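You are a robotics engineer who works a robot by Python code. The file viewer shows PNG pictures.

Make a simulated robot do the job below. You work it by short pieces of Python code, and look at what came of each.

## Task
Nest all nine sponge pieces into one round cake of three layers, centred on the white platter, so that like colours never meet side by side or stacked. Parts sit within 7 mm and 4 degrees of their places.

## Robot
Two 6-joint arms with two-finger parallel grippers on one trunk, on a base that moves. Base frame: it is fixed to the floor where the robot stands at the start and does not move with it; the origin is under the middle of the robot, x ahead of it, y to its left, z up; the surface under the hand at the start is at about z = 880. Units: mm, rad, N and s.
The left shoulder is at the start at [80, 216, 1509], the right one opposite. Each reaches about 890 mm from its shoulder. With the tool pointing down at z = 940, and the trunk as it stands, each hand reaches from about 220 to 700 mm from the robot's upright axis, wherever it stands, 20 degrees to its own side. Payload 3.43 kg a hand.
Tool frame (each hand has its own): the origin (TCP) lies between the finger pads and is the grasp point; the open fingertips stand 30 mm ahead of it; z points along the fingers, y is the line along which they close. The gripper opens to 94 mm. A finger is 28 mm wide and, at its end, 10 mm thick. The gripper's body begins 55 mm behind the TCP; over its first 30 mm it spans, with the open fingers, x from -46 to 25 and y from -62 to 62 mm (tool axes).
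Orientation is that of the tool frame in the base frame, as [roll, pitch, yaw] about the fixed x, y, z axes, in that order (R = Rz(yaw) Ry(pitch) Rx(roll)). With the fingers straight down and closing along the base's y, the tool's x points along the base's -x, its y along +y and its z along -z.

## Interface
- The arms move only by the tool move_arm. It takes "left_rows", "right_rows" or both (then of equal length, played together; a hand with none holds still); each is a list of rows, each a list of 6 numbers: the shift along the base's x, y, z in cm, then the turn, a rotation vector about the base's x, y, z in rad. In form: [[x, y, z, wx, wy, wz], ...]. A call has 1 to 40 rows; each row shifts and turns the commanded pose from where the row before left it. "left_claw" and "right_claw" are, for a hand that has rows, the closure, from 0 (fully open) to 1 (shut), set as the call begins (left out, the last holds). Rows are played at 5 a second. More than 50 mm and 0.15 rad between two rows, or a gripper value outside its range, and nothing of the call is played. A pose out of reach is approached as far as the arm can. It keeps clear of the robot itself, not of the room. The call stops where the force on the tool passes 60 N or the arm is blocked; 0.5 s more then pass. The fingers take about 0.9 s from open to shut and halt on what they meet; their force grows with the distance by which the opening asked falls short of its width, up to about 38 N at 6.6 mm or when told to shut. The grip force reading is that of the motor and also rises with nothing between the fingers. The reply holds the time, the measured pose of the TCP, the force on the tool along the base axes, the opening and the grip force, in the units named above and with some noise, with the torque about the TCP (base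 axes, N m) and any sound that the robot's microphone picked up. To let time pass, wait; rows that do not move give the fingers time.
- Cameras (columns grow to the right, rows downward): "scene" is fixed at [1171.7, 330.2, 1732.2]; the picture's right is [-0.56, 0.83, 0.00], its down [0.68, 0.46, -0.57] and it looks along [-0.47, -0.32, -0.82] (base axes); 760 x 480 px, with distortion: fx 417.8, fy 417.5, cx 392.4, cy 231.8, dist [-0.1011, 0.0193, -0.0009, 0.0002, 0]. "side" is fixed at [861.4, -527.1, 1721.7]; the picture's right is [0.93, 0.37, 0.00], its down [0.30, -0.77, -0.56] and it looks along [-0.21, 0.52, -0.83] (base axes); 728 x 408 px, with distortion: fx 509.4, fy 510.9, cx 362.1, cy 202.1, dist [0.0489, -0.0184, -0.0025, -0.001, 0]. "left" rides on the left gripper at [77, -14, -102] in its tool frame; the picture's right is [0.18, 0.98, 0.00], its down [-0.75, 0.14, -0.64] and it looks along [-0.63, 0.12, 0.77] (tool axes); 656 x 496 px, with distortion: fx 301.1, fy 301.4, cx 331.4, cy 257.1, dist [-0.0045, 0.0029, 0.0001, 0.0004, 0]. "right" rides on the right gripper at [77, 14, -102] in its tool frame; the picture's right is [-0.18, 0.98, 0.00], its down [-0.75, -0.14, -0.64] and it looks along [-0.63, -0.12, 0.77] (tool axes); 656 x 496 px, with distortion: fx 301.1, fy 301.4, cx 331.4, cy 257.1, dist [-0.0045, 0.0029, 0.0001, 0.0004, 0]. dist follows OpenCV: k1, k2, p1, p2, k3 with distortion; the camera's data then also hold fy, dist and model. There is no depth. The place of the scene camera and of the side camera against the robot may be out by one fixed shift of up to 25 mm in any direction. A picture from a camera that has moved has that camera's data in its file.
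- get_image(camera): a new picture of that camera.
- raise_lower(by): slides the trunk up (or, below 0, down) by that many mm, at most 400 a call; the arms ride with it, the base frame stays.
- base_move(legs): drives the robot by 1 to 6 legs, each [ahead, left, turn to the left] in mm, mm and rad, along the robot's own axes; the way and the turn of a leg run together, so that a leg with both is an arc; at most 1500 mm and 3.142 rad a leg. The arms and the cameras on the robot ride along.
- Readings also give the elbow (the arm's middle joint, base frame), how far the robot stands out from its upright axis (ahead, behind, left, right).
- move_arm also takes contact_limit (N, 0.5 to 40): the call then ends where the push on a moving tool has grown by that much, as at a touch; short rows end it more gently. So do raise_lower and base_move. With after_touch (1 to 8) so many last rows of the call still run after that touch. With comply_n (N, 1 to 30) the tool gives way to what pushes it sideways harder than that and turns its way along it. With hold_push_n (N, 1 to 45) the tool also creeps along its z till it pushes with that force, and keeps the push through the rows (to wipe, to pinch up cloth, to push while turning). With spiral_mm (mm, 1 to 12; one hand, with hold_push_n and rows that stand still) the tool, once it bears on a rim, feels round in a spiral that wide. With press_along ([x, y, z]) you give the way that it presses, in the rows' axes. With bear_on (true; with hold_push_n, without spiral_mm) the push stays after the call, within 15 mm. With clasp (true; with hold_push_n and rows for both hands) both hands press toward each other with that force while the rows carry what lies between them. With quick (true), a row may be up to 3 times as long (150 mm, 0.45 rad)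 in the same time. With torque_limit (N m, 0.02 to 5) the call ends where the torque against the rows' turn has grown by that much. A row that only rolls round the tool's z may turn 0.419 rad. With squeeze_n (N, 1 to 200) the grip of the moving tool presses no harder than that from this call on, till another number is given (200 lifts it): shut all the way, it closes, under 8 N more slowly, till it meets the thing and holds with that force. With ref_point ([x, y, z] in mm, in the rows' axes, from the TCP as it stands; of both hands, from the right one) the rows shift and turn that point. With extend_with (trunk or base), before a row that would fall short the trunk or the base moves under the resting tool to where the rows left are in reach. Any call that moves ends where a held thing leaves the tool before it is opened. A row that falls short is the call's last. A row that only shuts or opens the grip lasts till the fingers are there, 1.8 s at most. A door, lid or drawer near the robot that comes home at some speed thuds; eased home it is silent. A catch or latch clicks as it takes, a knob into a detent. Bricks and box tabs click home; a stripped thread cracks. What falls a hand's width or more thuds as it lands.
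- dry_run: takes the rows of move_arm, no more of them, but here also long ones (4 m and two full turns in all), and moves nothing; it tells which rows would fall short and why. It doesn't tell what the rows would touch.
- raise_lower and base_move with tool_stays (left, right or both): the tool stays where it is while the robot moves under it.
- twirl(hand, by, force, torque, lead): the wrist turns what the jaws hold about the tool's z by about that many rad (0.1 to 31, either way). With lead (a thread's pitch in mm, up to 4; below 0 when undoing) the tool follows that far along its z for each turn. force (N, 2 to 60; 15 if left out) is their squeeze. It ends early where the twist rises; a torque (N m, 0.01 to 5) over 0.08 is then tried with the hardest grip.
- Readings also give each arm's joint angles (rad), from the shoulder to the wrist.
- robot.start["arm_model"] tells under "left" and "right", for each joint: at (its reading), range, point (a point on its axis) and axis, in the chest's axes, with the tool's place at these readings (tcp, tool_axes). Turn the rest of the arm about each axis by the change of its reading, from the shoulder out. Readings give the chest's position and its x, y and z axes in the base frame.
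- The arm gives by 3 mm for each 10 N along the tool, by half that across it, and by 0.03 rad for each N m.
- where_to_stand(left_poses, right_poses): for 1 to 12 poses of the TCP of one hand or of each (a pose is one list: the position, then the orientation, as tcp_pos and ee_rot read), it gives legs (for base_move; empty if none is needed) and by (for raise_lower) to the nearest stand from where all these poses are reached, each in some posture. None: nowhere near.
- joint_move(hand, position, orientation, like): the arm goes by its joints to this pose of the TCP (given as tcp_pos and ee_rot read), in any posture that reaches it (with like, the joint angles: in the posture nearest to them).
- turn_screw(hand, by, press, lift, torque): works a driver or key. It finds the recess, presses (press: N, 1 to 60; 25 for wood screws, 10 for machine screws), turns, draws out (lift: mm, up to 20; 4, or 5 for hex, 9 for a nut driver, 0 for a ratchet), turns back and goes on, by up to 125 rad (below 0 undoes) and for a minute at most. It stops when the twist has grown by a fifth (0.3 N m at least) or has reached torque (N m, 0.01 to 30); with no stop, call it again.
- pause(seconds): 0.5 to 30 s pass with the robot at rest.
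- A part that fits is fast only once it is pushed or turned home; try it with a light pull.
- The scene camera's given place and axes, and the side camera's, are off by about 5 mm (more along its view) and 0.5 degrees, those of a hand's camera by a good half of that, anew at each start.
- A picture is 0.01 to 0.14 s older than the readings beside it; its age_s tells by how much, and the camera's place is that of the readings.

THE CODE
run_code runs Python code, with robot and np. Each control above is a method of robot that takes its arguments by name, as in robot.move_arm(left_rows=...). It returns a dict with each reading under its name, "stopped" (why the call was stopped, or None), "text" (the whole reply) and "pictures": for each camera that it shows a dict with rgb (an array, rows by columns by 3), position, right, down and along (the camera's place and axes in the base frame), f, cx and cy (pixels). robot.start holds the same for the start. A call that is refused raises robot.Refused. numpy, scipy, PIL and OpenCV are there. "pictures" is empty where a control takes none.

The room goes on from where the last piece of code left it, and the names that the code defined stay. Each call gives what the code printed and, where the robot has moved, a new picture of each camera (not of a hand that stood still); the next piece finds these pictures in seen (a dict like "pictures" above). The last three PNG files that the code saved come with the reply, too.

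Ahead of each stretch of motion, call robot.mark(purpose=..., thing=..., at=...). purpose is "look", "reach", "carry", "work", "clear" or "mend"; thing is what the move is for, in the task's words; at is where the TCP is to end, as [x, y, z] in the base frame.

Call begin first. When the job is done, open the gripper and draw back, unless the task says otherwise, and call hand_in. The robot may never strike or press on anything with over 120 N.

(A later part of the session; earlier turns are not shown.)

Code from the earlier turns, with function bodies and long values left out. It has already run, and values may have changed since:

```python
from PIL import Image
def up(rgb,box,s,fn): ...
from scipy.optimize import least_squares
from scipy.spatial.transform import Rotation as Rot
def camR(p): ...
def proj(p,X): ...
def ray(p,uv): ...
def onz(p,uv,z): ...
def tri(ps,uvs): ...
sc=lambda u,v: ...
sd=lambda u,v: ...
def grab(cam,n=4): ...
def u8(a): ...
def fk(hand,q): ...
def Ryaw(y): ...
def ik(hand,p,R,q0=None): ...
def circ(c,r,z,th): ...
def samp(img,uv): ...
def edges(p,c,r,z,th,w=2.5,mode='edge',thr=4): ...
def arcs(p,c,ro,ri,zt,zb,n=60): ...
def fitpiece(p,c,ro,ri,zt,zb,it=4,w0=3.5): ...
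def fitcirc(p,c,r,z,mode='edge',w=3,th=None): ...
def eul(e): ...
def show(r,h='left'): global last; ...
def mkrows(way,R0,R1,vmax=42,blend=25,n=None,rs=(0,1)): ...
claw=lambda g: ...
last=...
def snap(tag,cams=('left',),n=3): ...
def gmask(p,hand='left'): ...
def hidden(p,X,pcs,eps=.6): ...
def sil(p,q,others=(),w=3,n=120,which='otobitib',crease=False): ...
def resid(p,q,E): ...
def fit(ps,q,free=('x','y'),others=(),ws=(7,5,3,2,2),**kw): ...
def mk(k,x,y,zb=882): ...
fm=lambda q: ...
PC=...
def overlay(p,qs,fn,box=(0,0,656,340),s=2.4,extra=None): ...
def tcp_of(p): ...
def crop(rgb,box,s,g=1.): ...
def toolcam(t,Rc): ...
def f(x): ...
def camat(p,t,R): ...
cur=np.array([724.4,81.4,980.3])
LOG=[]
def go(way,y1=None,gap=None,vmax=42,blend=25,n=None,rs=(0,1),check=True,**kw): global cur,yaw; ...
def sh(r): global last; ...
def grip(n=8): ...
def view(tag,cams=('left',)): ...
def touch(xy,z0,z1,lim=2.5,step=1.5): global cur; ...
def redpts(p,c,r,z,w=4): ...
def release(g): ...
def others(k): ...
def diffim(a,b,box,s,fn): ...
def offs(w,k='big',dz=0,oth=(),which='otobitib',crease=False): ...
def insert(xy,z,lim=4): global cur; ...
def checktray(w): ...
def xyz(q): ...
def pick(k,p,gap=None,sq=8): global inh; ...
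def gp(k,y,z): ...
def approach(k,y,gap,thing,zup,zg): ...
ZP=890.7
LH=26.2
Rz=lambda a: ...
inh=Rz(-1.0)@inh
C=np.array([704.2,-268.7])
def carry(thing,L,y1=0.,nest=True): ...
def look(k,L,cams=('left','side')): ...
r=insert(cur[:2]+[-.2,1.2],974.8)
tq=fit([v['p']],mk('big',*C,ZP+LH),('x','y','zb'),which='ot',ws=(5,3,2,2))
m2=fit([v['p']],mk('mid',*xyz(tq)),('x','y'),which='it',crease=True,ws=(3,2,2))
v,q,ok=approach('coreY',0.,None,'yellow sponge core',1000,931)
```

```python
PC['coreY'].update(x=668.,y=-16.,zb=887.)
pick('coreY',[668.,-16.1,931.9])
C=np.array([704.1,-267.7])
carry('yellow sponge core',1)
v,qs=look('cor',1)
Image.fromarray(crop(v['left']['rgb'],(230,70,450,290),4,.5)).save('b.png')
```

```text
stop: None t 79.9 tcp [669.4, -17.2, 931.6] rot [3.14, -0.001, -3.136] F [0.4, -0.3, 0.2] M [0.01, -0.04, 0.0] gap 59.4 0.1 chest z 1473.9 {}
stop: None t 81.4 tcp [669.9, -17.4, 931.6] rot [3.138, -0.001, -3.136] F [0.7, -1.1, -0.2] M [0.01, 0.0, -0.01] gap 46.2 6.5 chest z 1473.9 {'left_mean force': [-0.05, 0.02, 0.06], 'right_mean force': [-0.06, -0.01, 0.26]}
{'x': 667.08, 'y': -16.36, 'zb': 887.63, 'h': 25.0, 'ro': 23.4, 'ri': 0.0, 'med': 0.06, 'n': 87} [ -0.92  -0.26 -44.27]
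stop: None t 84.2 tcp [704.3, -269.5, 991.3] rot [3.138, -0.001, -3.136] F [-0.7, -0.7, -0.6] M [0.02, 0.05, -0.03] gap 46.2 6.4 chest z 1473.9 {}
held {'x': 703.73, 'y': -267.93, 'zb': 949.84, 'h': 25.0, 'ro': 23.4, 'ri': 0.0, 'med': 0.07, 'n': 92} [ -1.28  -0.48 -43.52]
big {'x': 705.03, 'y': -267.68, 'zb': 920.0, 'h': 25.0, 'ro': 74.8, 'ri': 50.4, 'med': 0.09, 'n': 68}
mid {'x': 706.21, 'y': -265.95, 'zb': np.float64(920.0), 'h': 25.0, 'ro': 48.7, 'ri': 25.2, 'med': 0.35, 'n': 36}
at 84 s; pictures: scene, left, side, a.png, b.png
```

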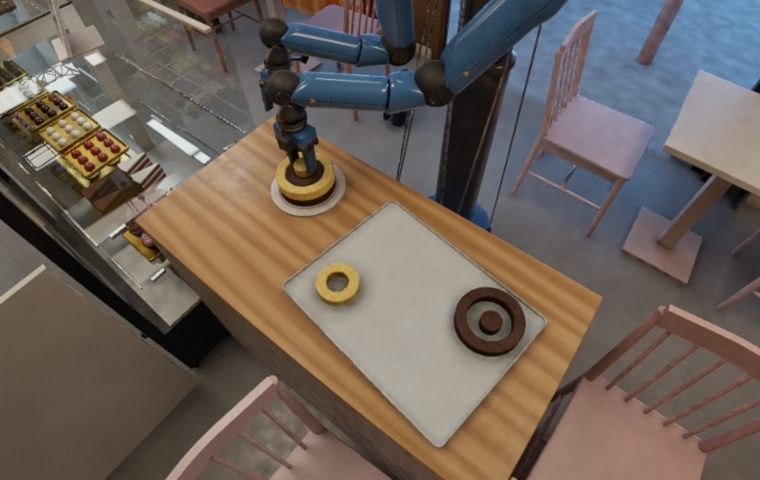

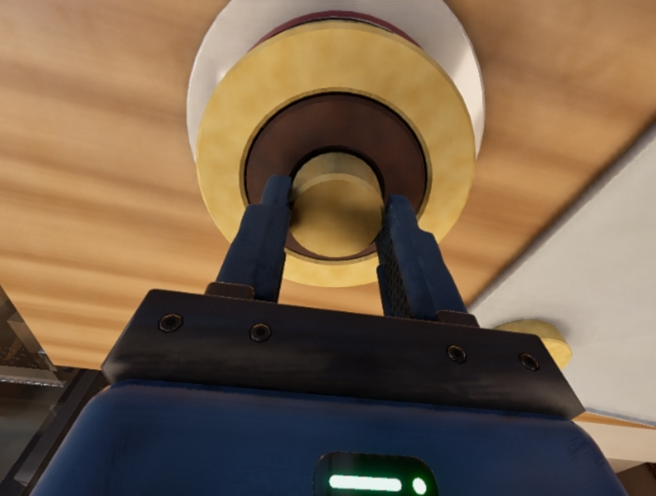

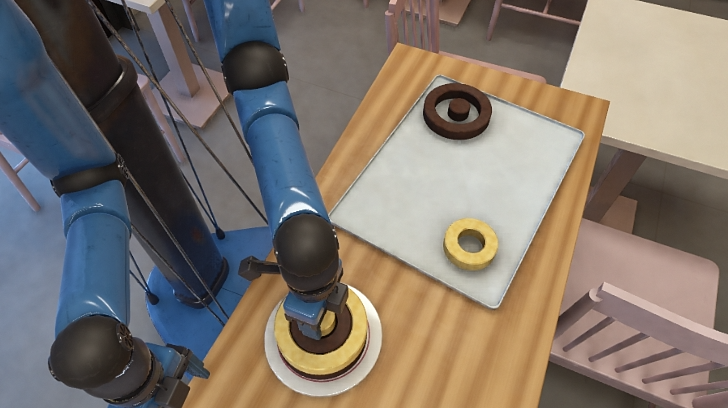

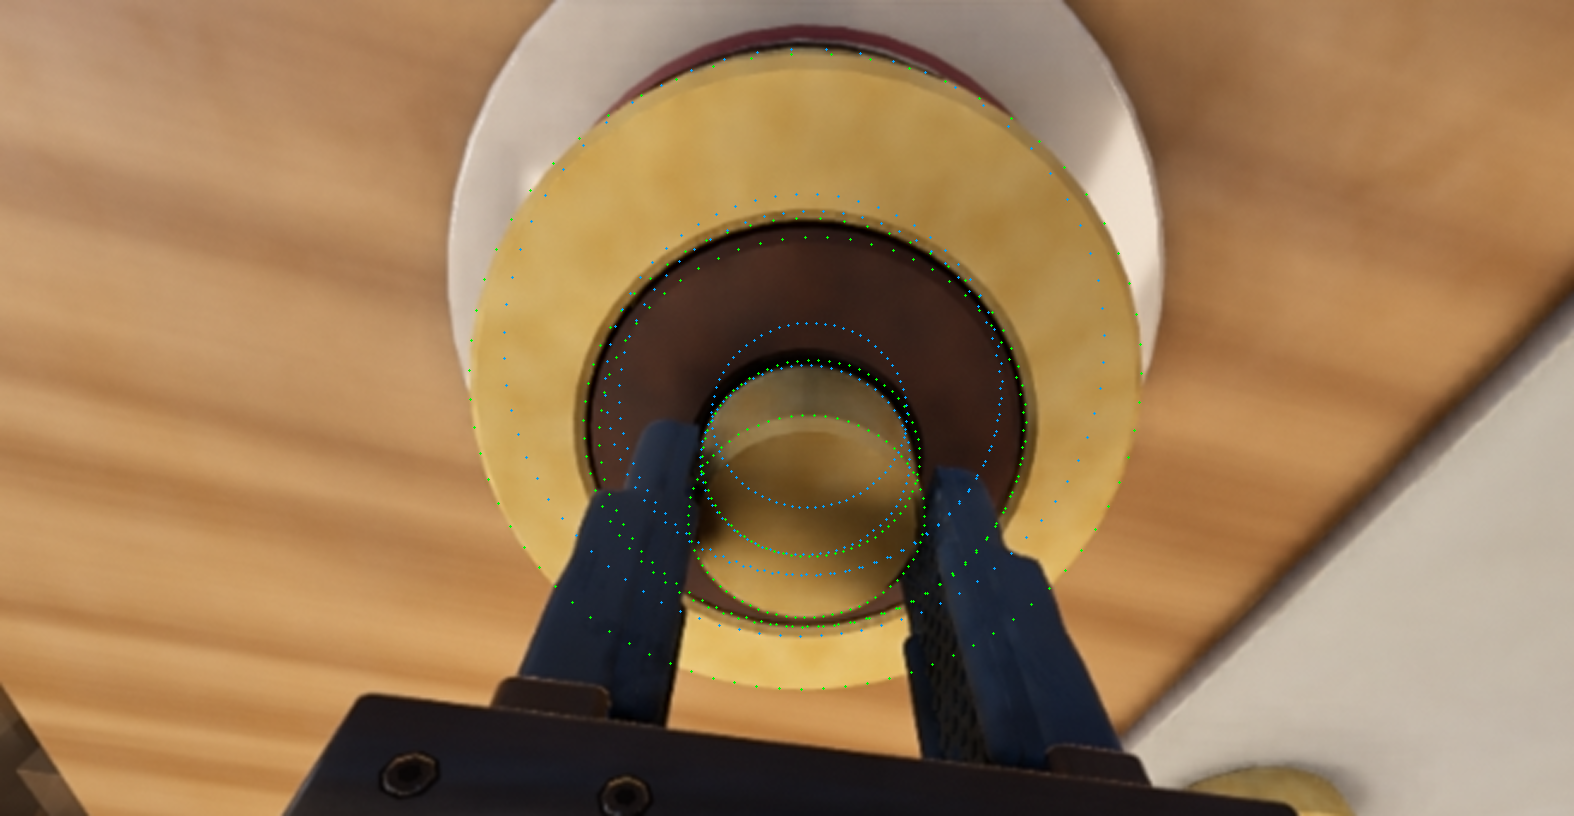

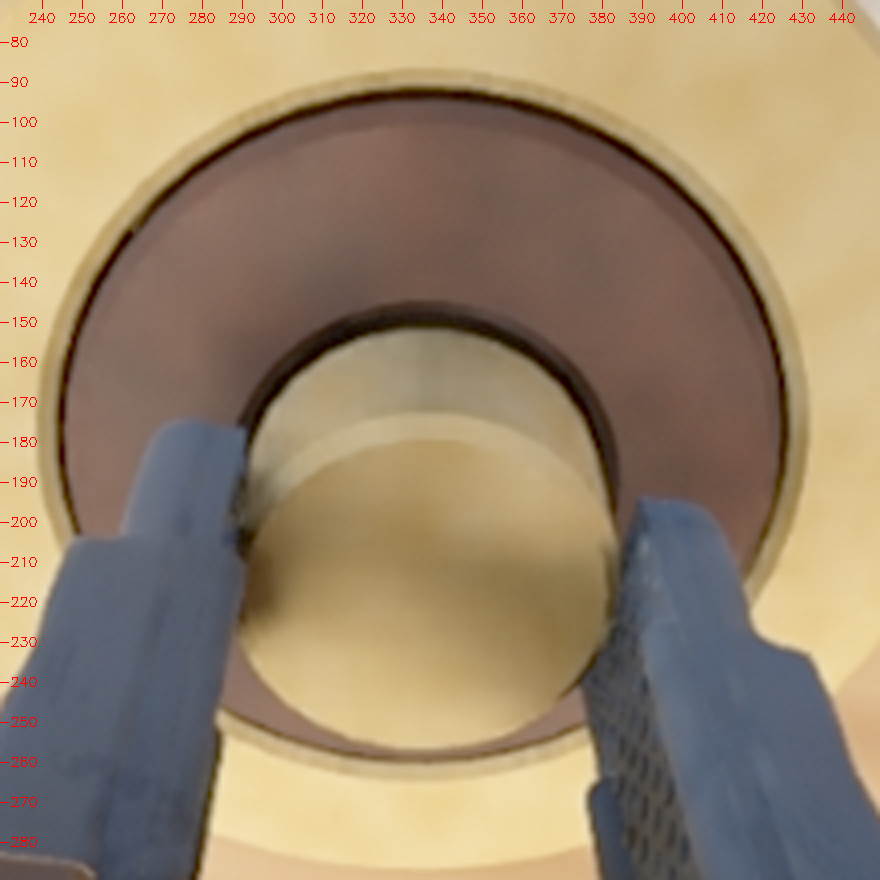

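```python
r=insert(cur[:2]+[1.0,.3],976.)
if not r['stopped']:
    robot.mark(purpose='clear',thing='yellow sponge core',at=cur.round().tolist())
    release(56)
v=view('released 6',('left','side','right'))
up(u8(v['right']['rgb']),(420,110,656,380),4,'a.png')
tq=fit([v['p']],mk('big',*C,ZP+LH),('x','y','zb'),which='ot',ws=(5,3,2,2));print(fm(tq))
print(fm(fit([v['p']],mk('cor',*xyz(tq)),('x','y','zb'),which='ot',crease=True,ws=(3,2,2))))
checktray(v)
```

```text
stop: None t 85.6 tcp [706.8, -267.6, 976.4] rot [3.138, -0.001, -3.136] F [-0.3, -0.4, -0.8] M [-0.01, -0.04, -0.04] gap 46.2 6.7 chest z 1473.9 {}
stop: None t 86.4 tcp [705.2, -267.9, 975.2] rot [3.138, -0.001, -3.136] F [-0.1, 0.9, 0.1] M [0.03, 0.02, 0.02] gap 56.0 0.0 chest z 1473.9 {'left_mean force': [0.08, 0.05, -0.42], 'right_mean force': [0.01, 0.09, -0.15]}
{'x': 704.63, 'y': -268.41, 'zb': 918.34, 'h': 25.0, 'ro': 74.8, 'ri': 50.4, 'med': 0.07, 'n': 58}
{'x': 704.88, 'y': -267.6, 'zb': 920.12, 'h': 25.0, 'ro': 23.4, 'ri': 0.0, 'med': 0.09, 'n': 92}
bigB2 778.2 306.6 0.28 203
midY1 893.2 -12.4 0.31 217
coreB2 781.1 311.1 0.19 113
at 86 s; pictures: scene, left, side, a.png
```

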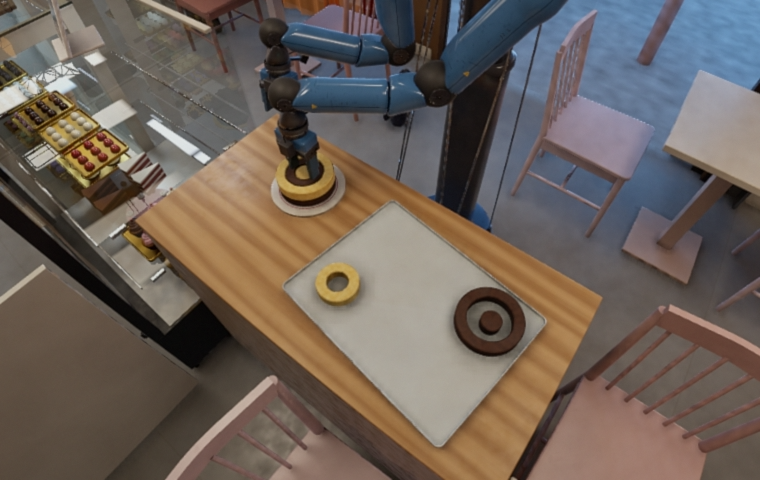

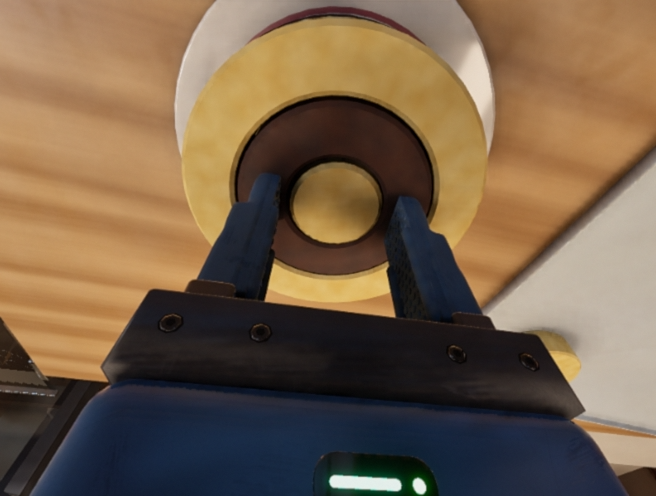

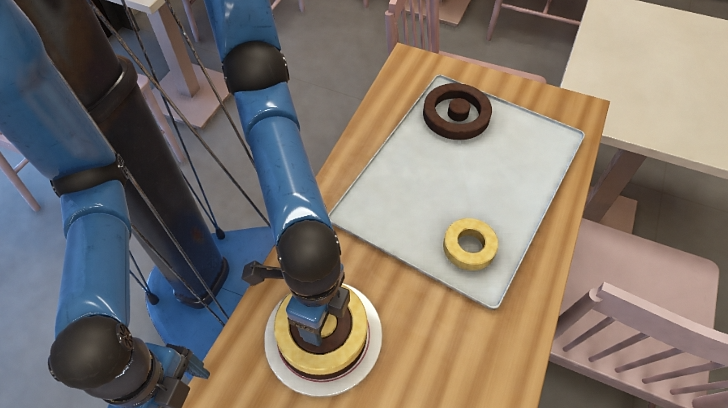

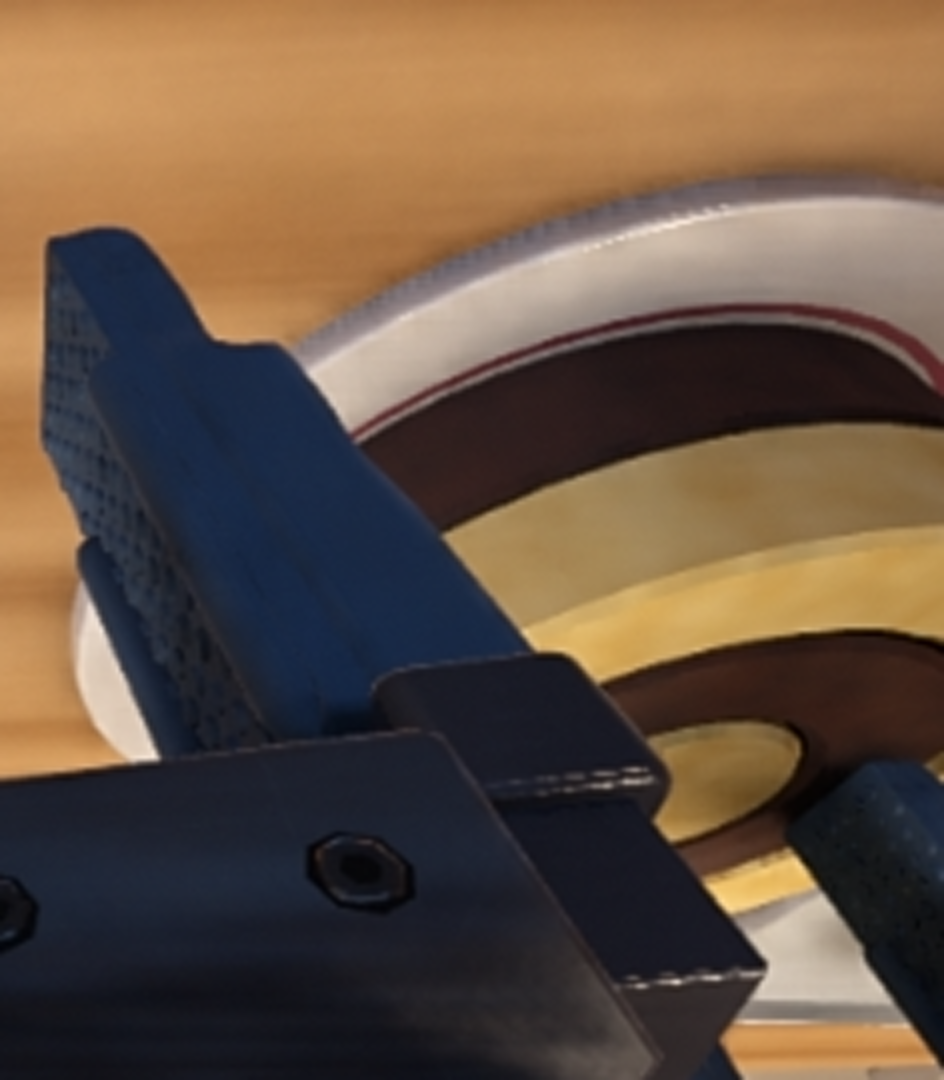

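```python
v,q,ok=approach('bigB2',.3,37,'large brown sponge ring',1000,927);print(ok)
print(fm(fit([v['p']],PC['coreB2'],('x','y'),[q])))
```

```text
stop: None t 92.1 tcp [762.4, 364.6, 954.6] rot [3.141, -0.001, -2.844] F [-1.1, 0.4, -0.6] M [0.02, 0.0, 0.0] gap 37.2 0.0 chest z 1473.9 {}
bigB2 {'x': 778.97, 'y': 305.92, 'zb': 886, 'h': 25.0, 'ro': 74.8, 'ri': 50.4, 'med': 0.06, 'n': 181} {'x': 778.95, 'y': 305.93, 'zb': 886.05, 'h': 25.0, 'ro': 74.8, 'ri': 50.4, 'med': 0.05, 'n': 181}
True
{'x': 781.97, 'y': 310.17, 'zb': 886, 'h': 25.0, 'ro': 23.4, 'ri': 0.0, 'med': 0.17, 'n': 98}
at 92 s; pictures: scene, left, side
```

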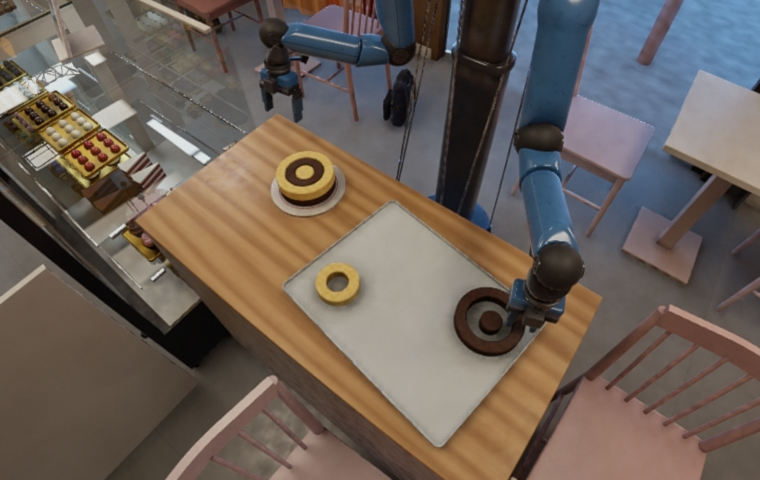

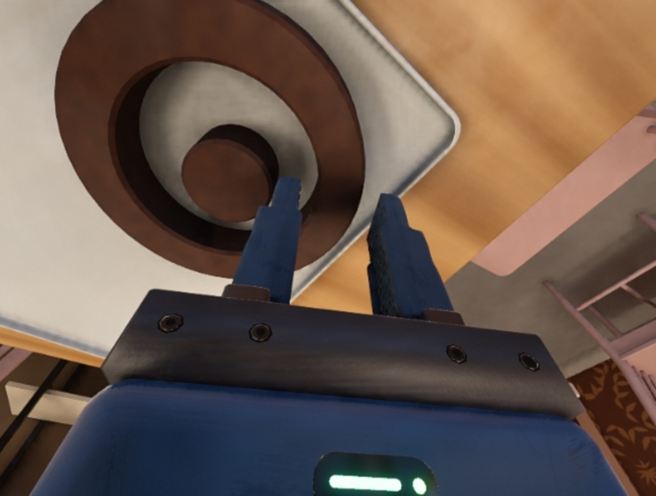

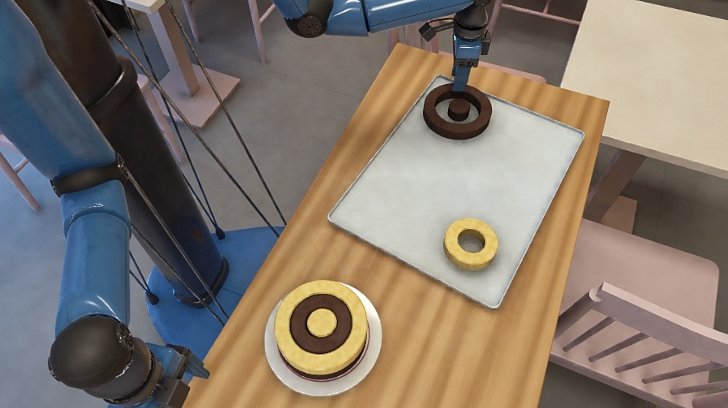

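```python
PC['bigB2'].update(x=779.1,y=305.9)
pick('bigB2',gp('bigB2',.3,927.5))
inh=Rz(-.3)@inh;C=np.array([704.6,-267.9])
def carry(thing,L,y1=0.,nest=True):
    tx=C-inh[:2];zh=ZP+LH*(L+nest)-inh[2]+(7 if nest else 8)
    robot.mark(purpose='carry',thing=thing,at=[round(tx[0]),round(tx[1]),round(ZP+LH*(L+1)+31 if nest else zh-8)])
    a=cur[:2];d=(a-tx)/np.linalg.norm(a-tx)
    for bow in (0,.2,.4,.6,.8):
        dd=Rz(-bow)[:2,:2]@d
        try: return go([[cur[0],cur[1],984],[*(tx+dd*(165 if not nest else 135)),zh+12],[*tx,zh+15],[*tx,zh]],y1=y1,blend=24,rs=(.09,.9))
        except RuntimeError as e: print(bow,str(e)[:150])
    raise RuntimeError('no path')
carry('large brown sponge ring',2,nest=False)
v=view('over bigB2',('left','side','right','scene'))
hq=fit([v['p']],mk('big',*(cur+inh)),('x','y','zb'),ws=(3,2,2));print('held',fm(hq),(xyz(hq)-cur).round(2))
tq=fit([v['p']],mk('big',*C,ZP+LH+.5),('x','y'),[hq],which='otob',ws=(4,3,2,2));print('big',fm(tq))
mq=fit([v['p']],mk('cor',*C,ZP+LH+.5),('x','y'),[hq],which='ot',crease=True,ws=(4,3,2,2));print('core',fm(mq))
overlay(v['p'],[hq,mq],'a.png')
up(u8(v['side']['rgb']),(250,260,400,408),6,'b.png')
offs(v,dz=hq['zb']-ZP+last['left_tcp_pos'][2]-cur[2])
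```

```text
stop: None t 93.4 tcp [763.0, 365.4, 926.0] rot [3.141, -0.001, -2.844] F [-0.1, 0.2, -0.3] M [0.02, 0.01, 0.03] gap 37.2 0.3 chest z 1473.9 {}
stop: None t 94.5 tcp [761.5, 364.4, 926.7] rot [3.141, -0.001, -2.844] F [0.1, -0.1, -0.2] M [0.02, -0.01, -0.02] gap 25.8 5.3 chest z 1473.9 {'left_mean force': [-0.16, -0.16, 0.19], 'right_mean force': [-0.01, 0.12, 0.07]}
{'x': 780.03, 'y': 305.55, 'zb': 887.21, 'h': 25.0, 'ro': 74.8, 'ri': 50.4, 'med': 0.06, 'n': 139} [ 19.05 -58.91 -40.29]
stop: None t 99.6 tcp [704.4, -205.5, 990.8] rot [3.14, 0.001, -3.135] F [-0.1, -0.4, -1.1] M [0.1, 0.02, 0.01] gap 25.7 5.2 chest z 1473.9 {}
held {'x': 705.46, 'y': -267.85, 'zb': 950.49, 'h': 25.0, 'ro': 74.8, 'ri': 50.4, 'med': 0.13, 'n': 111} [  1.65 -61.86 -40.9 ]
big {'x': 703.68, 'y': -267.65, 'zb': 917.4, 'h': 25.0, 'ro': 74.8, 'ri': 50.4, 'med': 0.24, 'n': 18}
core {'x': 705.33, 'y': -268.87, 'zb': 917.4, 'h': 25.0, 'ro': 23.4, 'ri': 0.0, 'med': 0.38, 'n': 92}
    side [1.1 0.5] 0.38 plate moved [ 0.1 -0.3 -0.1]
    scene [-0.  -1.9] 0.99 plate moved [-0.1  0.1  0.1]
at 100 s; pictures: scene, left, side, a.png, b.png
```

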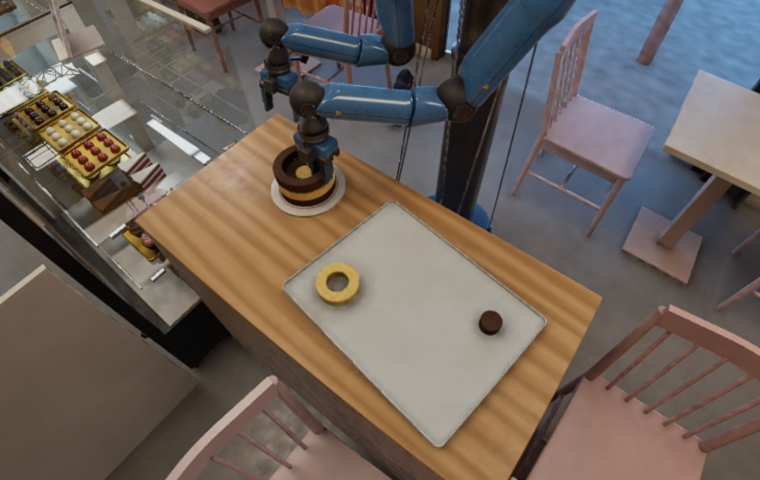

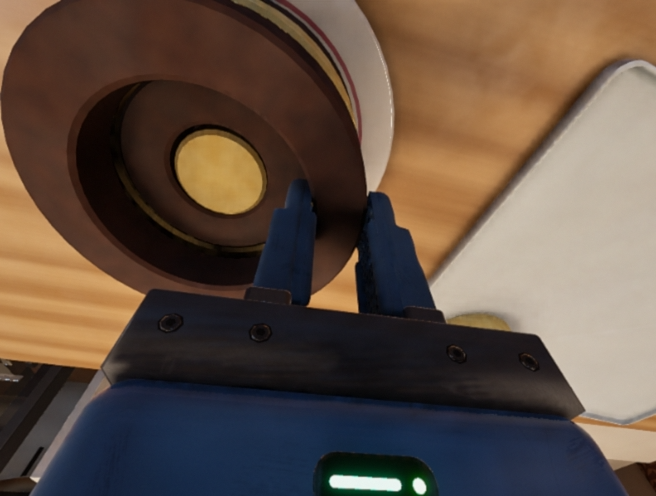

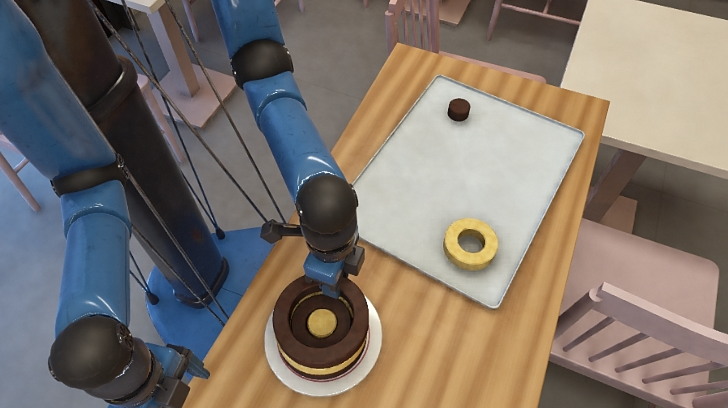

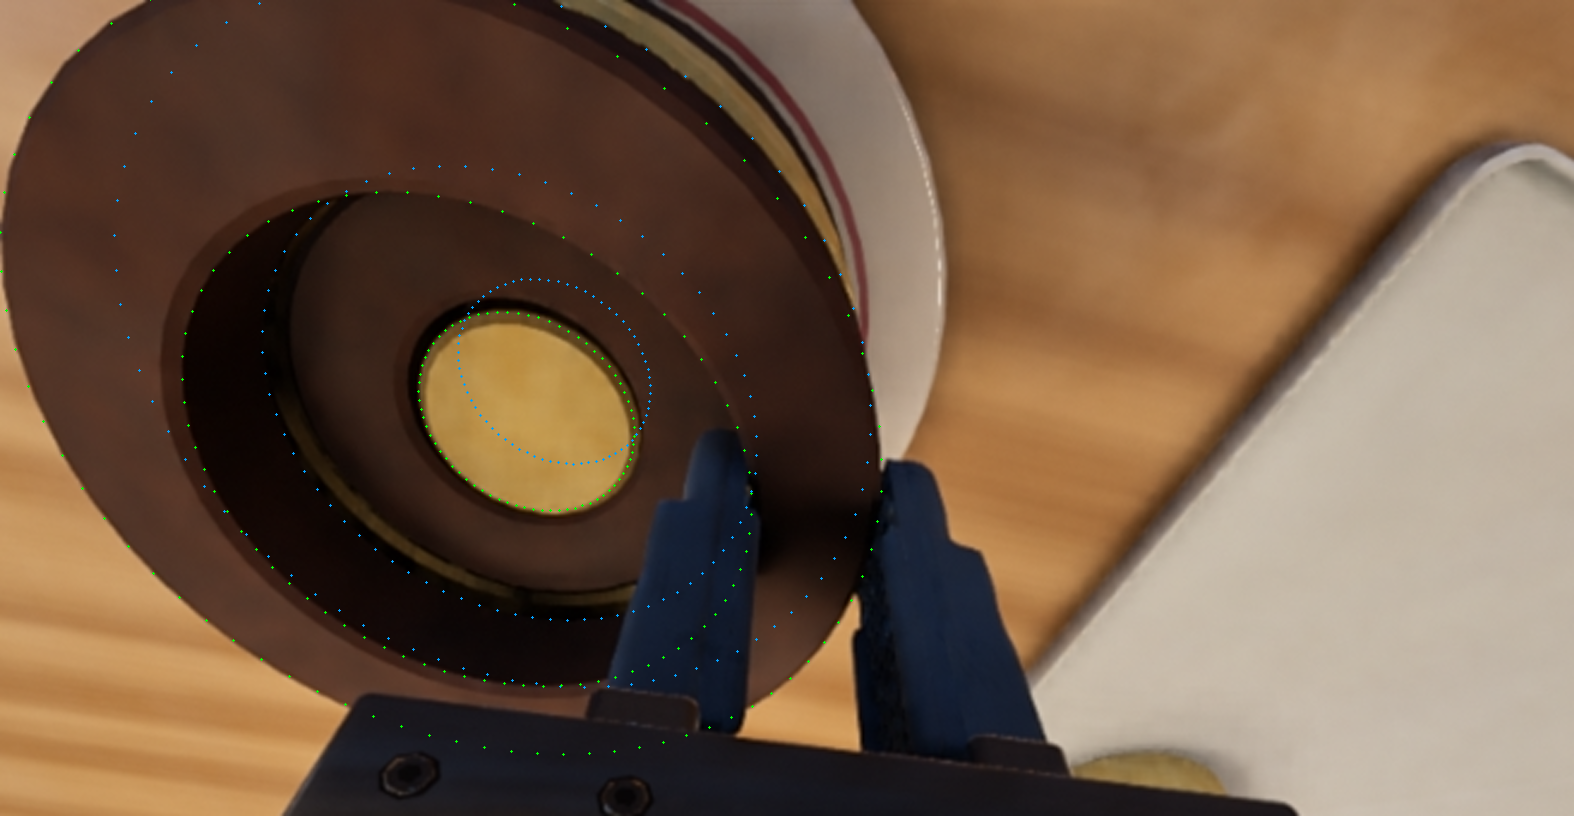

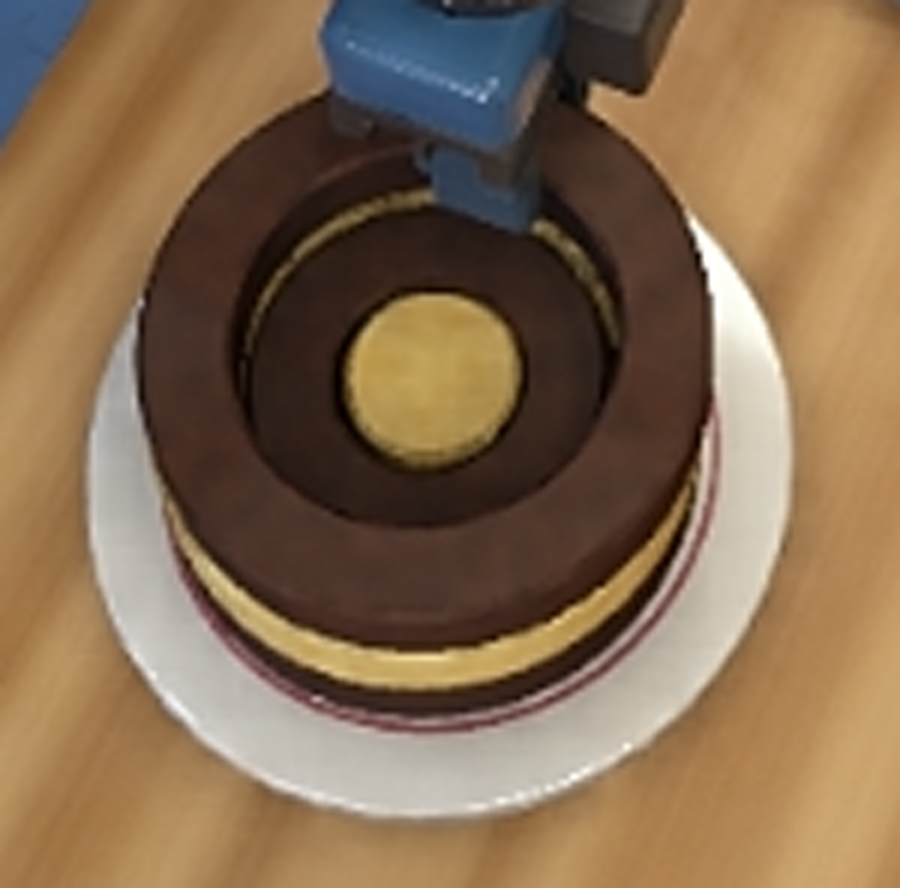

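```python
r=touch(cur[:2]+[-1.1,-.6],987,980.5)
assert r['stopped'] and 981<cur[2]<987
robot.mark(purpose='clear',thing='large brown sponge ring',at=cur.round().tolist())
release(40)
v=view('released 7',('left','side','right'))
b3=fit([v['p']],mk('big',*C,ZP+2*LH),('x','y','zb'),ws=(5,3,2,2));print(fm(b3));offs(v,dz=2*LH)
checktray(v)
up(u8(v['right']['rgb']),(420,110,656,380),4,'a.png')
v,q,ok=approach('midY1',0.,None,'yellow middle sponge ring',1024,931);print(ok)
```

```text
stop: stopped in row 3 (left hand): the force on the tool changed by as much as was asked; the commanded pose now lies on the row's line, as far along as the tool got t 100.8 tcp [703.5, -206.9, 987.0] rot [-3.141, 0.001, -3.137] F [0.2, 0.4, -0.7] M [0.07, 0.0, 0.03] gap 25.7 5.1 chest z 1473.8 {'stopped in row 3 (left hand)': "the force on the tool changed by as much as was asked; the commanded pose now lies on the row's line, as far along as the tool got"}
Traceback (most recent call last):
  File "code37", line 3, in <module>
    assert r['stopped'] and 981<cur[2]<987
           ^^^^^^^^^^^^^^^^^^^^^^^^^^^^^^^
AssertionError
at 101 s; pictures: scene, left, side
```

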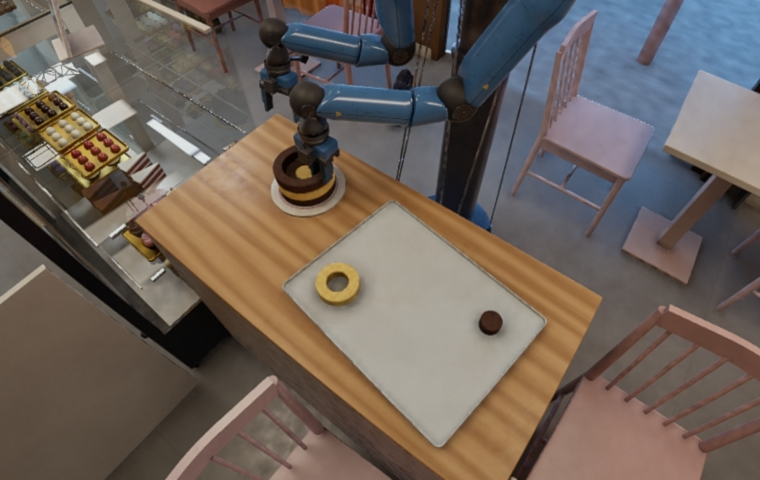

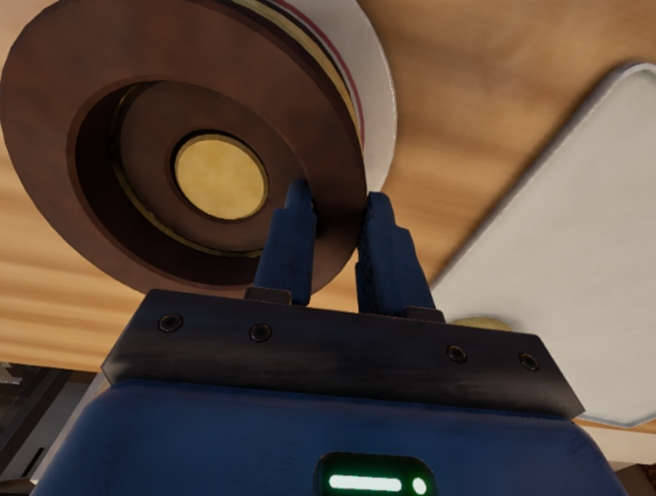

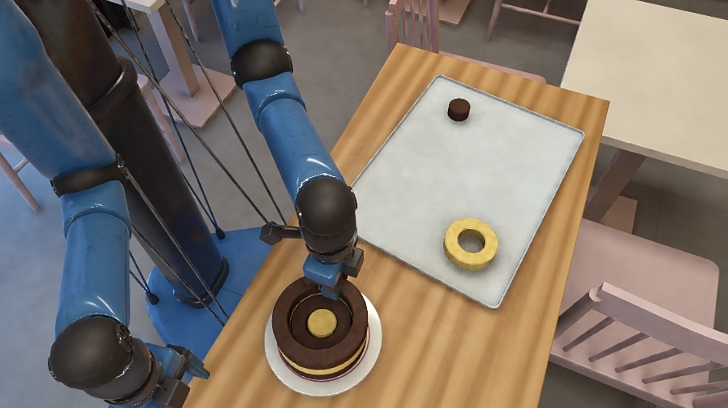

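```python
v=view('stop 7',('left','side','right'))
hq=fit([v['p']],mk('big',*(cur+inh)),('x','y','zb'),ws=(3,2,2));print('held',fm(hq),(xyz(hq)-cur).round(2))
mq=fit([v['p']],mk('cor',*C,ZP+LH+.5),('x','y','zb'),[hq],which='ot',crease=True,ws=(4,3,2,2));print('core',fm(mq))
def tilt(p,q,**kw):
    E=sil(p,q,w=3,**kw);c=xyz(q)
    def f(x):
        R=Rot.from_rotvec([x[3],x[4],0]).as_matrix().T;g=dict(p);g['position']=c+R@(p['position']-c-x[:3])
        for k in('right','down','along'):g[k]=R@p[k]
        return resid(g,q,E)
    s=least_squares(f,np.zeros(5),loss='cauchy',f_scale=.3);return (c+s.x[:3]).round(1),np.degrees(s.x[3:]).round(2),np.median(np.abs(s.fun)).round(2)
print(tilt(v['p'],hq))
Image.fromarray(crop(v['right']['rgb'],(420,110,656,380),4,.7)).save('a.png')
Image.fromarray(crop(v['side']['rgb'],(250,260,400,408),6,.7)).save('b.png')
```

```text
held {'x': 704.23, 'y': -268.6, 'zb': 946.19, 'h': 25.0, 'ro': 74.8, 'ri': 50.4, 'med': 0.22, 'n': 133} [  1.52 -62.01 -40.81]
core {'x': 703.21, 'y': -266.27, 'zb': 920.56, 'h': 25.0, 'ro': 23.4, 'ri': 0.0, 'med': 0.04, 'n': 100}
(array([ 703.9, -268.5,  946.2]), array([0.09, 0.98]), np.float64(0.12))
at 101 s; pictures: a.png, b.png
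```

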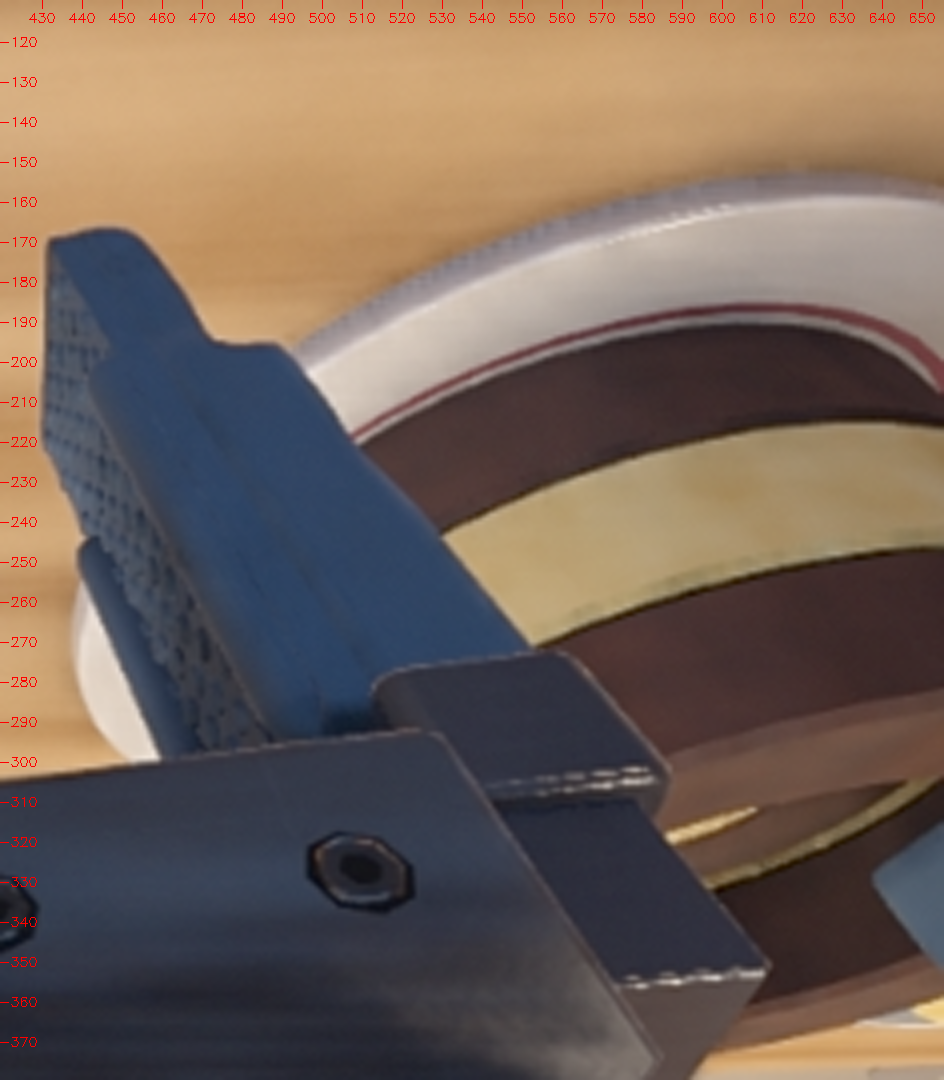

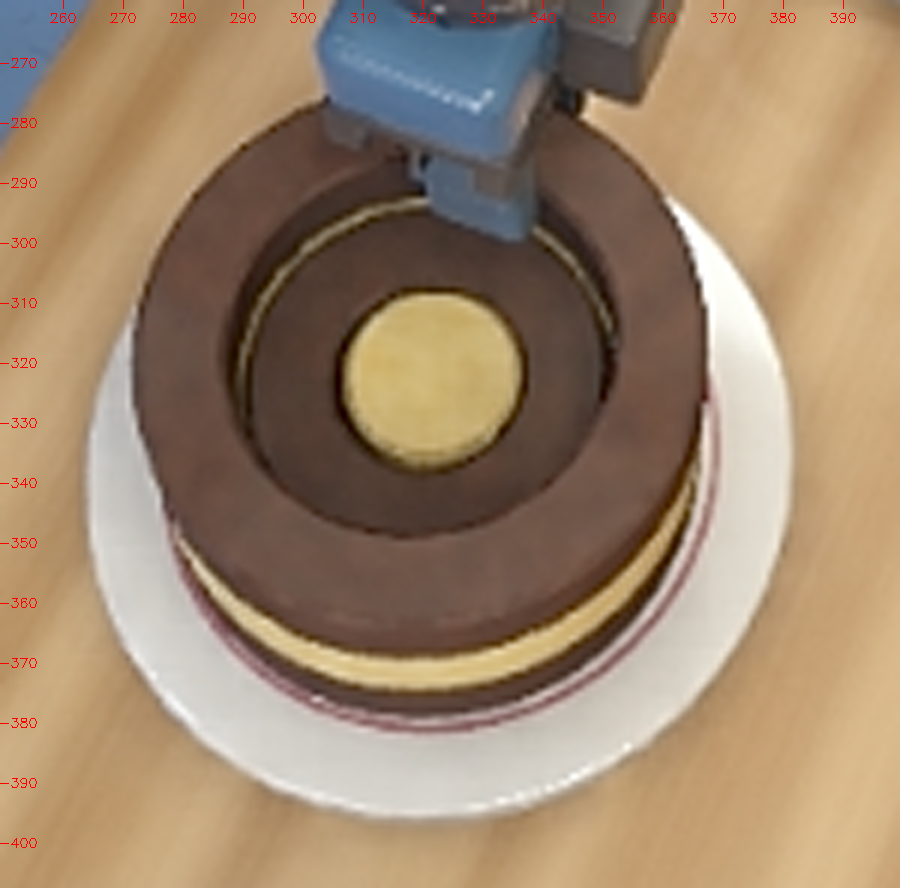

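```python
robot.mark(purpose='clear',thing='large brown sponge ring',at=(cur+[0,0,-1.5]).round().tolist())
r=robot.move_arm(left_rows=[[0,0,-.15,0,0,0],[0]*6],left_claw=claw(40));sh(r);cur=cur+[0,0,-1.5]
v=view('released 7',('left','side','right'))
b3=fit([v['p']],mk('big',*C,ZP+2*LH),('x','y','zb'),ws=(5,3,2,2));print(fm(b3),tilt(v['p'],b3));offs(v,dz=2*LH)
checktray(v)
up(u8(v['right']['rgb']),(420,110,656,380),4,'a.png')
assert last['left_finger_gap']>36
v,q,ok=approach('midY1',0.,None,'yellow middle sponge ring',1026,931);print(ok)
```

```text
stop: None t 101.6 tcp [702.5, -207.9, 984.9] rot [-3.14, 0.001, 3.136] F [-0.1, -0.1, -0.9] M [0.03, 0.03, 0.0] gap 39.6 0.1 chest z 1473.9 {}
{'x': 704.19, 'y': -267.72, 'zb': 946.16, 'h': 25.0, 'ro': 74.8, 'ri': 50.4, 'med': 0.13, 'n': 150} (array([ 704.1, -267.7,  946.3]), array([0.05, 0.28]), np.float64(0.08))
    side [-2.   0.3] 0.39 plate moved [ 0.1 -0.3 -0.1]
midY1 893.2 -12.4 0.31 218
coreB2 781.2 310.8 0.19 118
stop: None t 104.9 tcp [893.3, 22.0, 956.4] rot [-3.14, 0.001, 3.136] F [-0.1, 0.6, 0.0] M [-0.01, 0.01, 0.01] gap 39.6 0.1 chest z 1473.9 {}
midY1 {'x': 891.71, 'y': -13.73, 'zb': 886, 'h': 25.0, 'ro': 48.7, 'ri': 25.2, 'med': 0.19, 'n': 176} {'x': 891.92, 'y': -13.8, 'zb': 885.49, 'h': 25.0, 'ro': 48.7, 'ri': 25.2, 'med': 0.13, 'n': 176}
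True
at 105 s; pictures: scene, left, side, a.png
```

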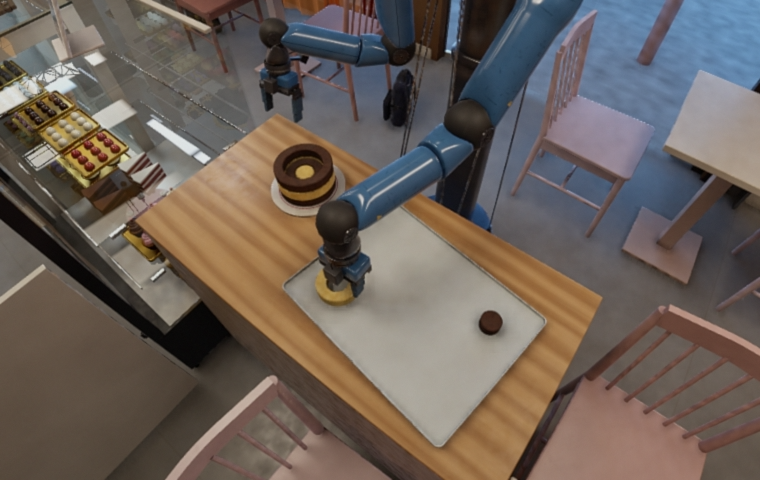

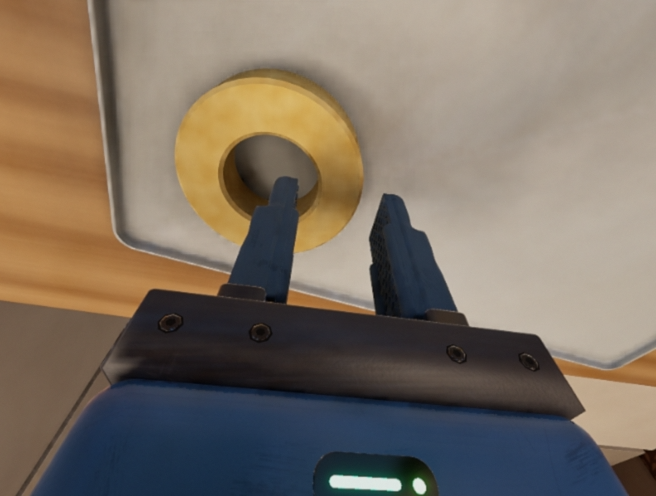

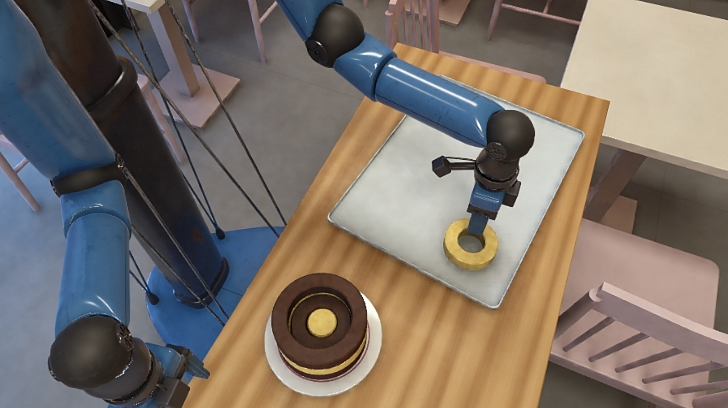

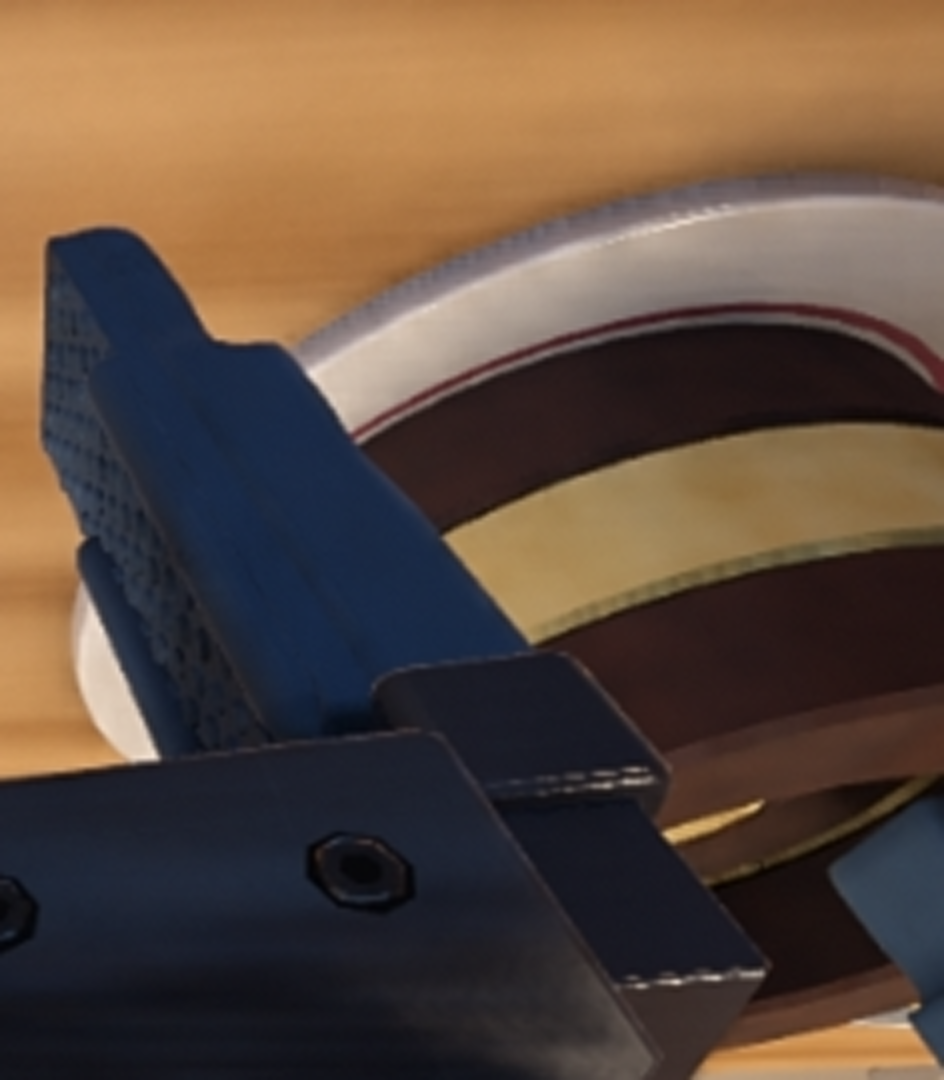

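```python
LH=27.2
PC['midY1'].update(x=892.2,y=-13.8)
pick('midY1',gp('midY1',0.,931.4))
C=np.array([703.6,-268.2])
carry('yellow middle sponge ring',2)
v,qs=look('mid',2);print(tilt(v['p'],qs[0]))
```

```text
stop: None t 106.1 tcp [894.1, 21.5, 930.3] rot [-3.14, 0.001, 3.138] F [-0.7, -0.2, -0.4] M [0.02, -0.01, -0.01] gap 39.6 0.0 chest z 1473.9 {}
stop: None t 107.5 tcp [894.0, 21.8, 931.2] rot [-3.14, 0.001, 3.138] F [0.6, -0.9, 0.1] M [0.01, 0.01, 0.0] gap 26.1 9.7 chest z 1473.9 {'left_mean force': [-0.28, -0.15, 0.01], 'right_mean force': [0.05, -0.07, 0.31]}
{'x': 891.52, 'y': -13.74, 'zb': 887.3, 'h': 25.0, 'ro': 48.7, 'ri': 25.2, 'med': 0.12, 'n': 155} [ -0.68 -34.74 -44.1 ]
stop: None t 111.0 tcp [705.6, -233.8, 1022.2] rot [3.141, 0.001, 3.138] F [0.1, 0.0, -1.0] M [0.03, 0.02, -0.01] gap 26.1 9.1 chest z 1473.9 {}
held {'x': 703.54, 'y': -268.18, 'zb': 979.44, 'h': 25.0, 'ro': 48.7, 'ri': 25.2, 'med': 0.21, 'n': 158} [ -0.75 -34.72 -43.96]
big {'x': 703.3, 'y': -268.5, 'zb': 947.61, 'h': 25.0, 'ro': 74.8, 'ri': 50.4, 'med': 0.06, 'n': 62}
(array([ 703.2, -268.1,  979.9]), array([0.17, 0.99]), np.float64(0.08))
at 111 s; pictures: scene, left, side, a.png
```

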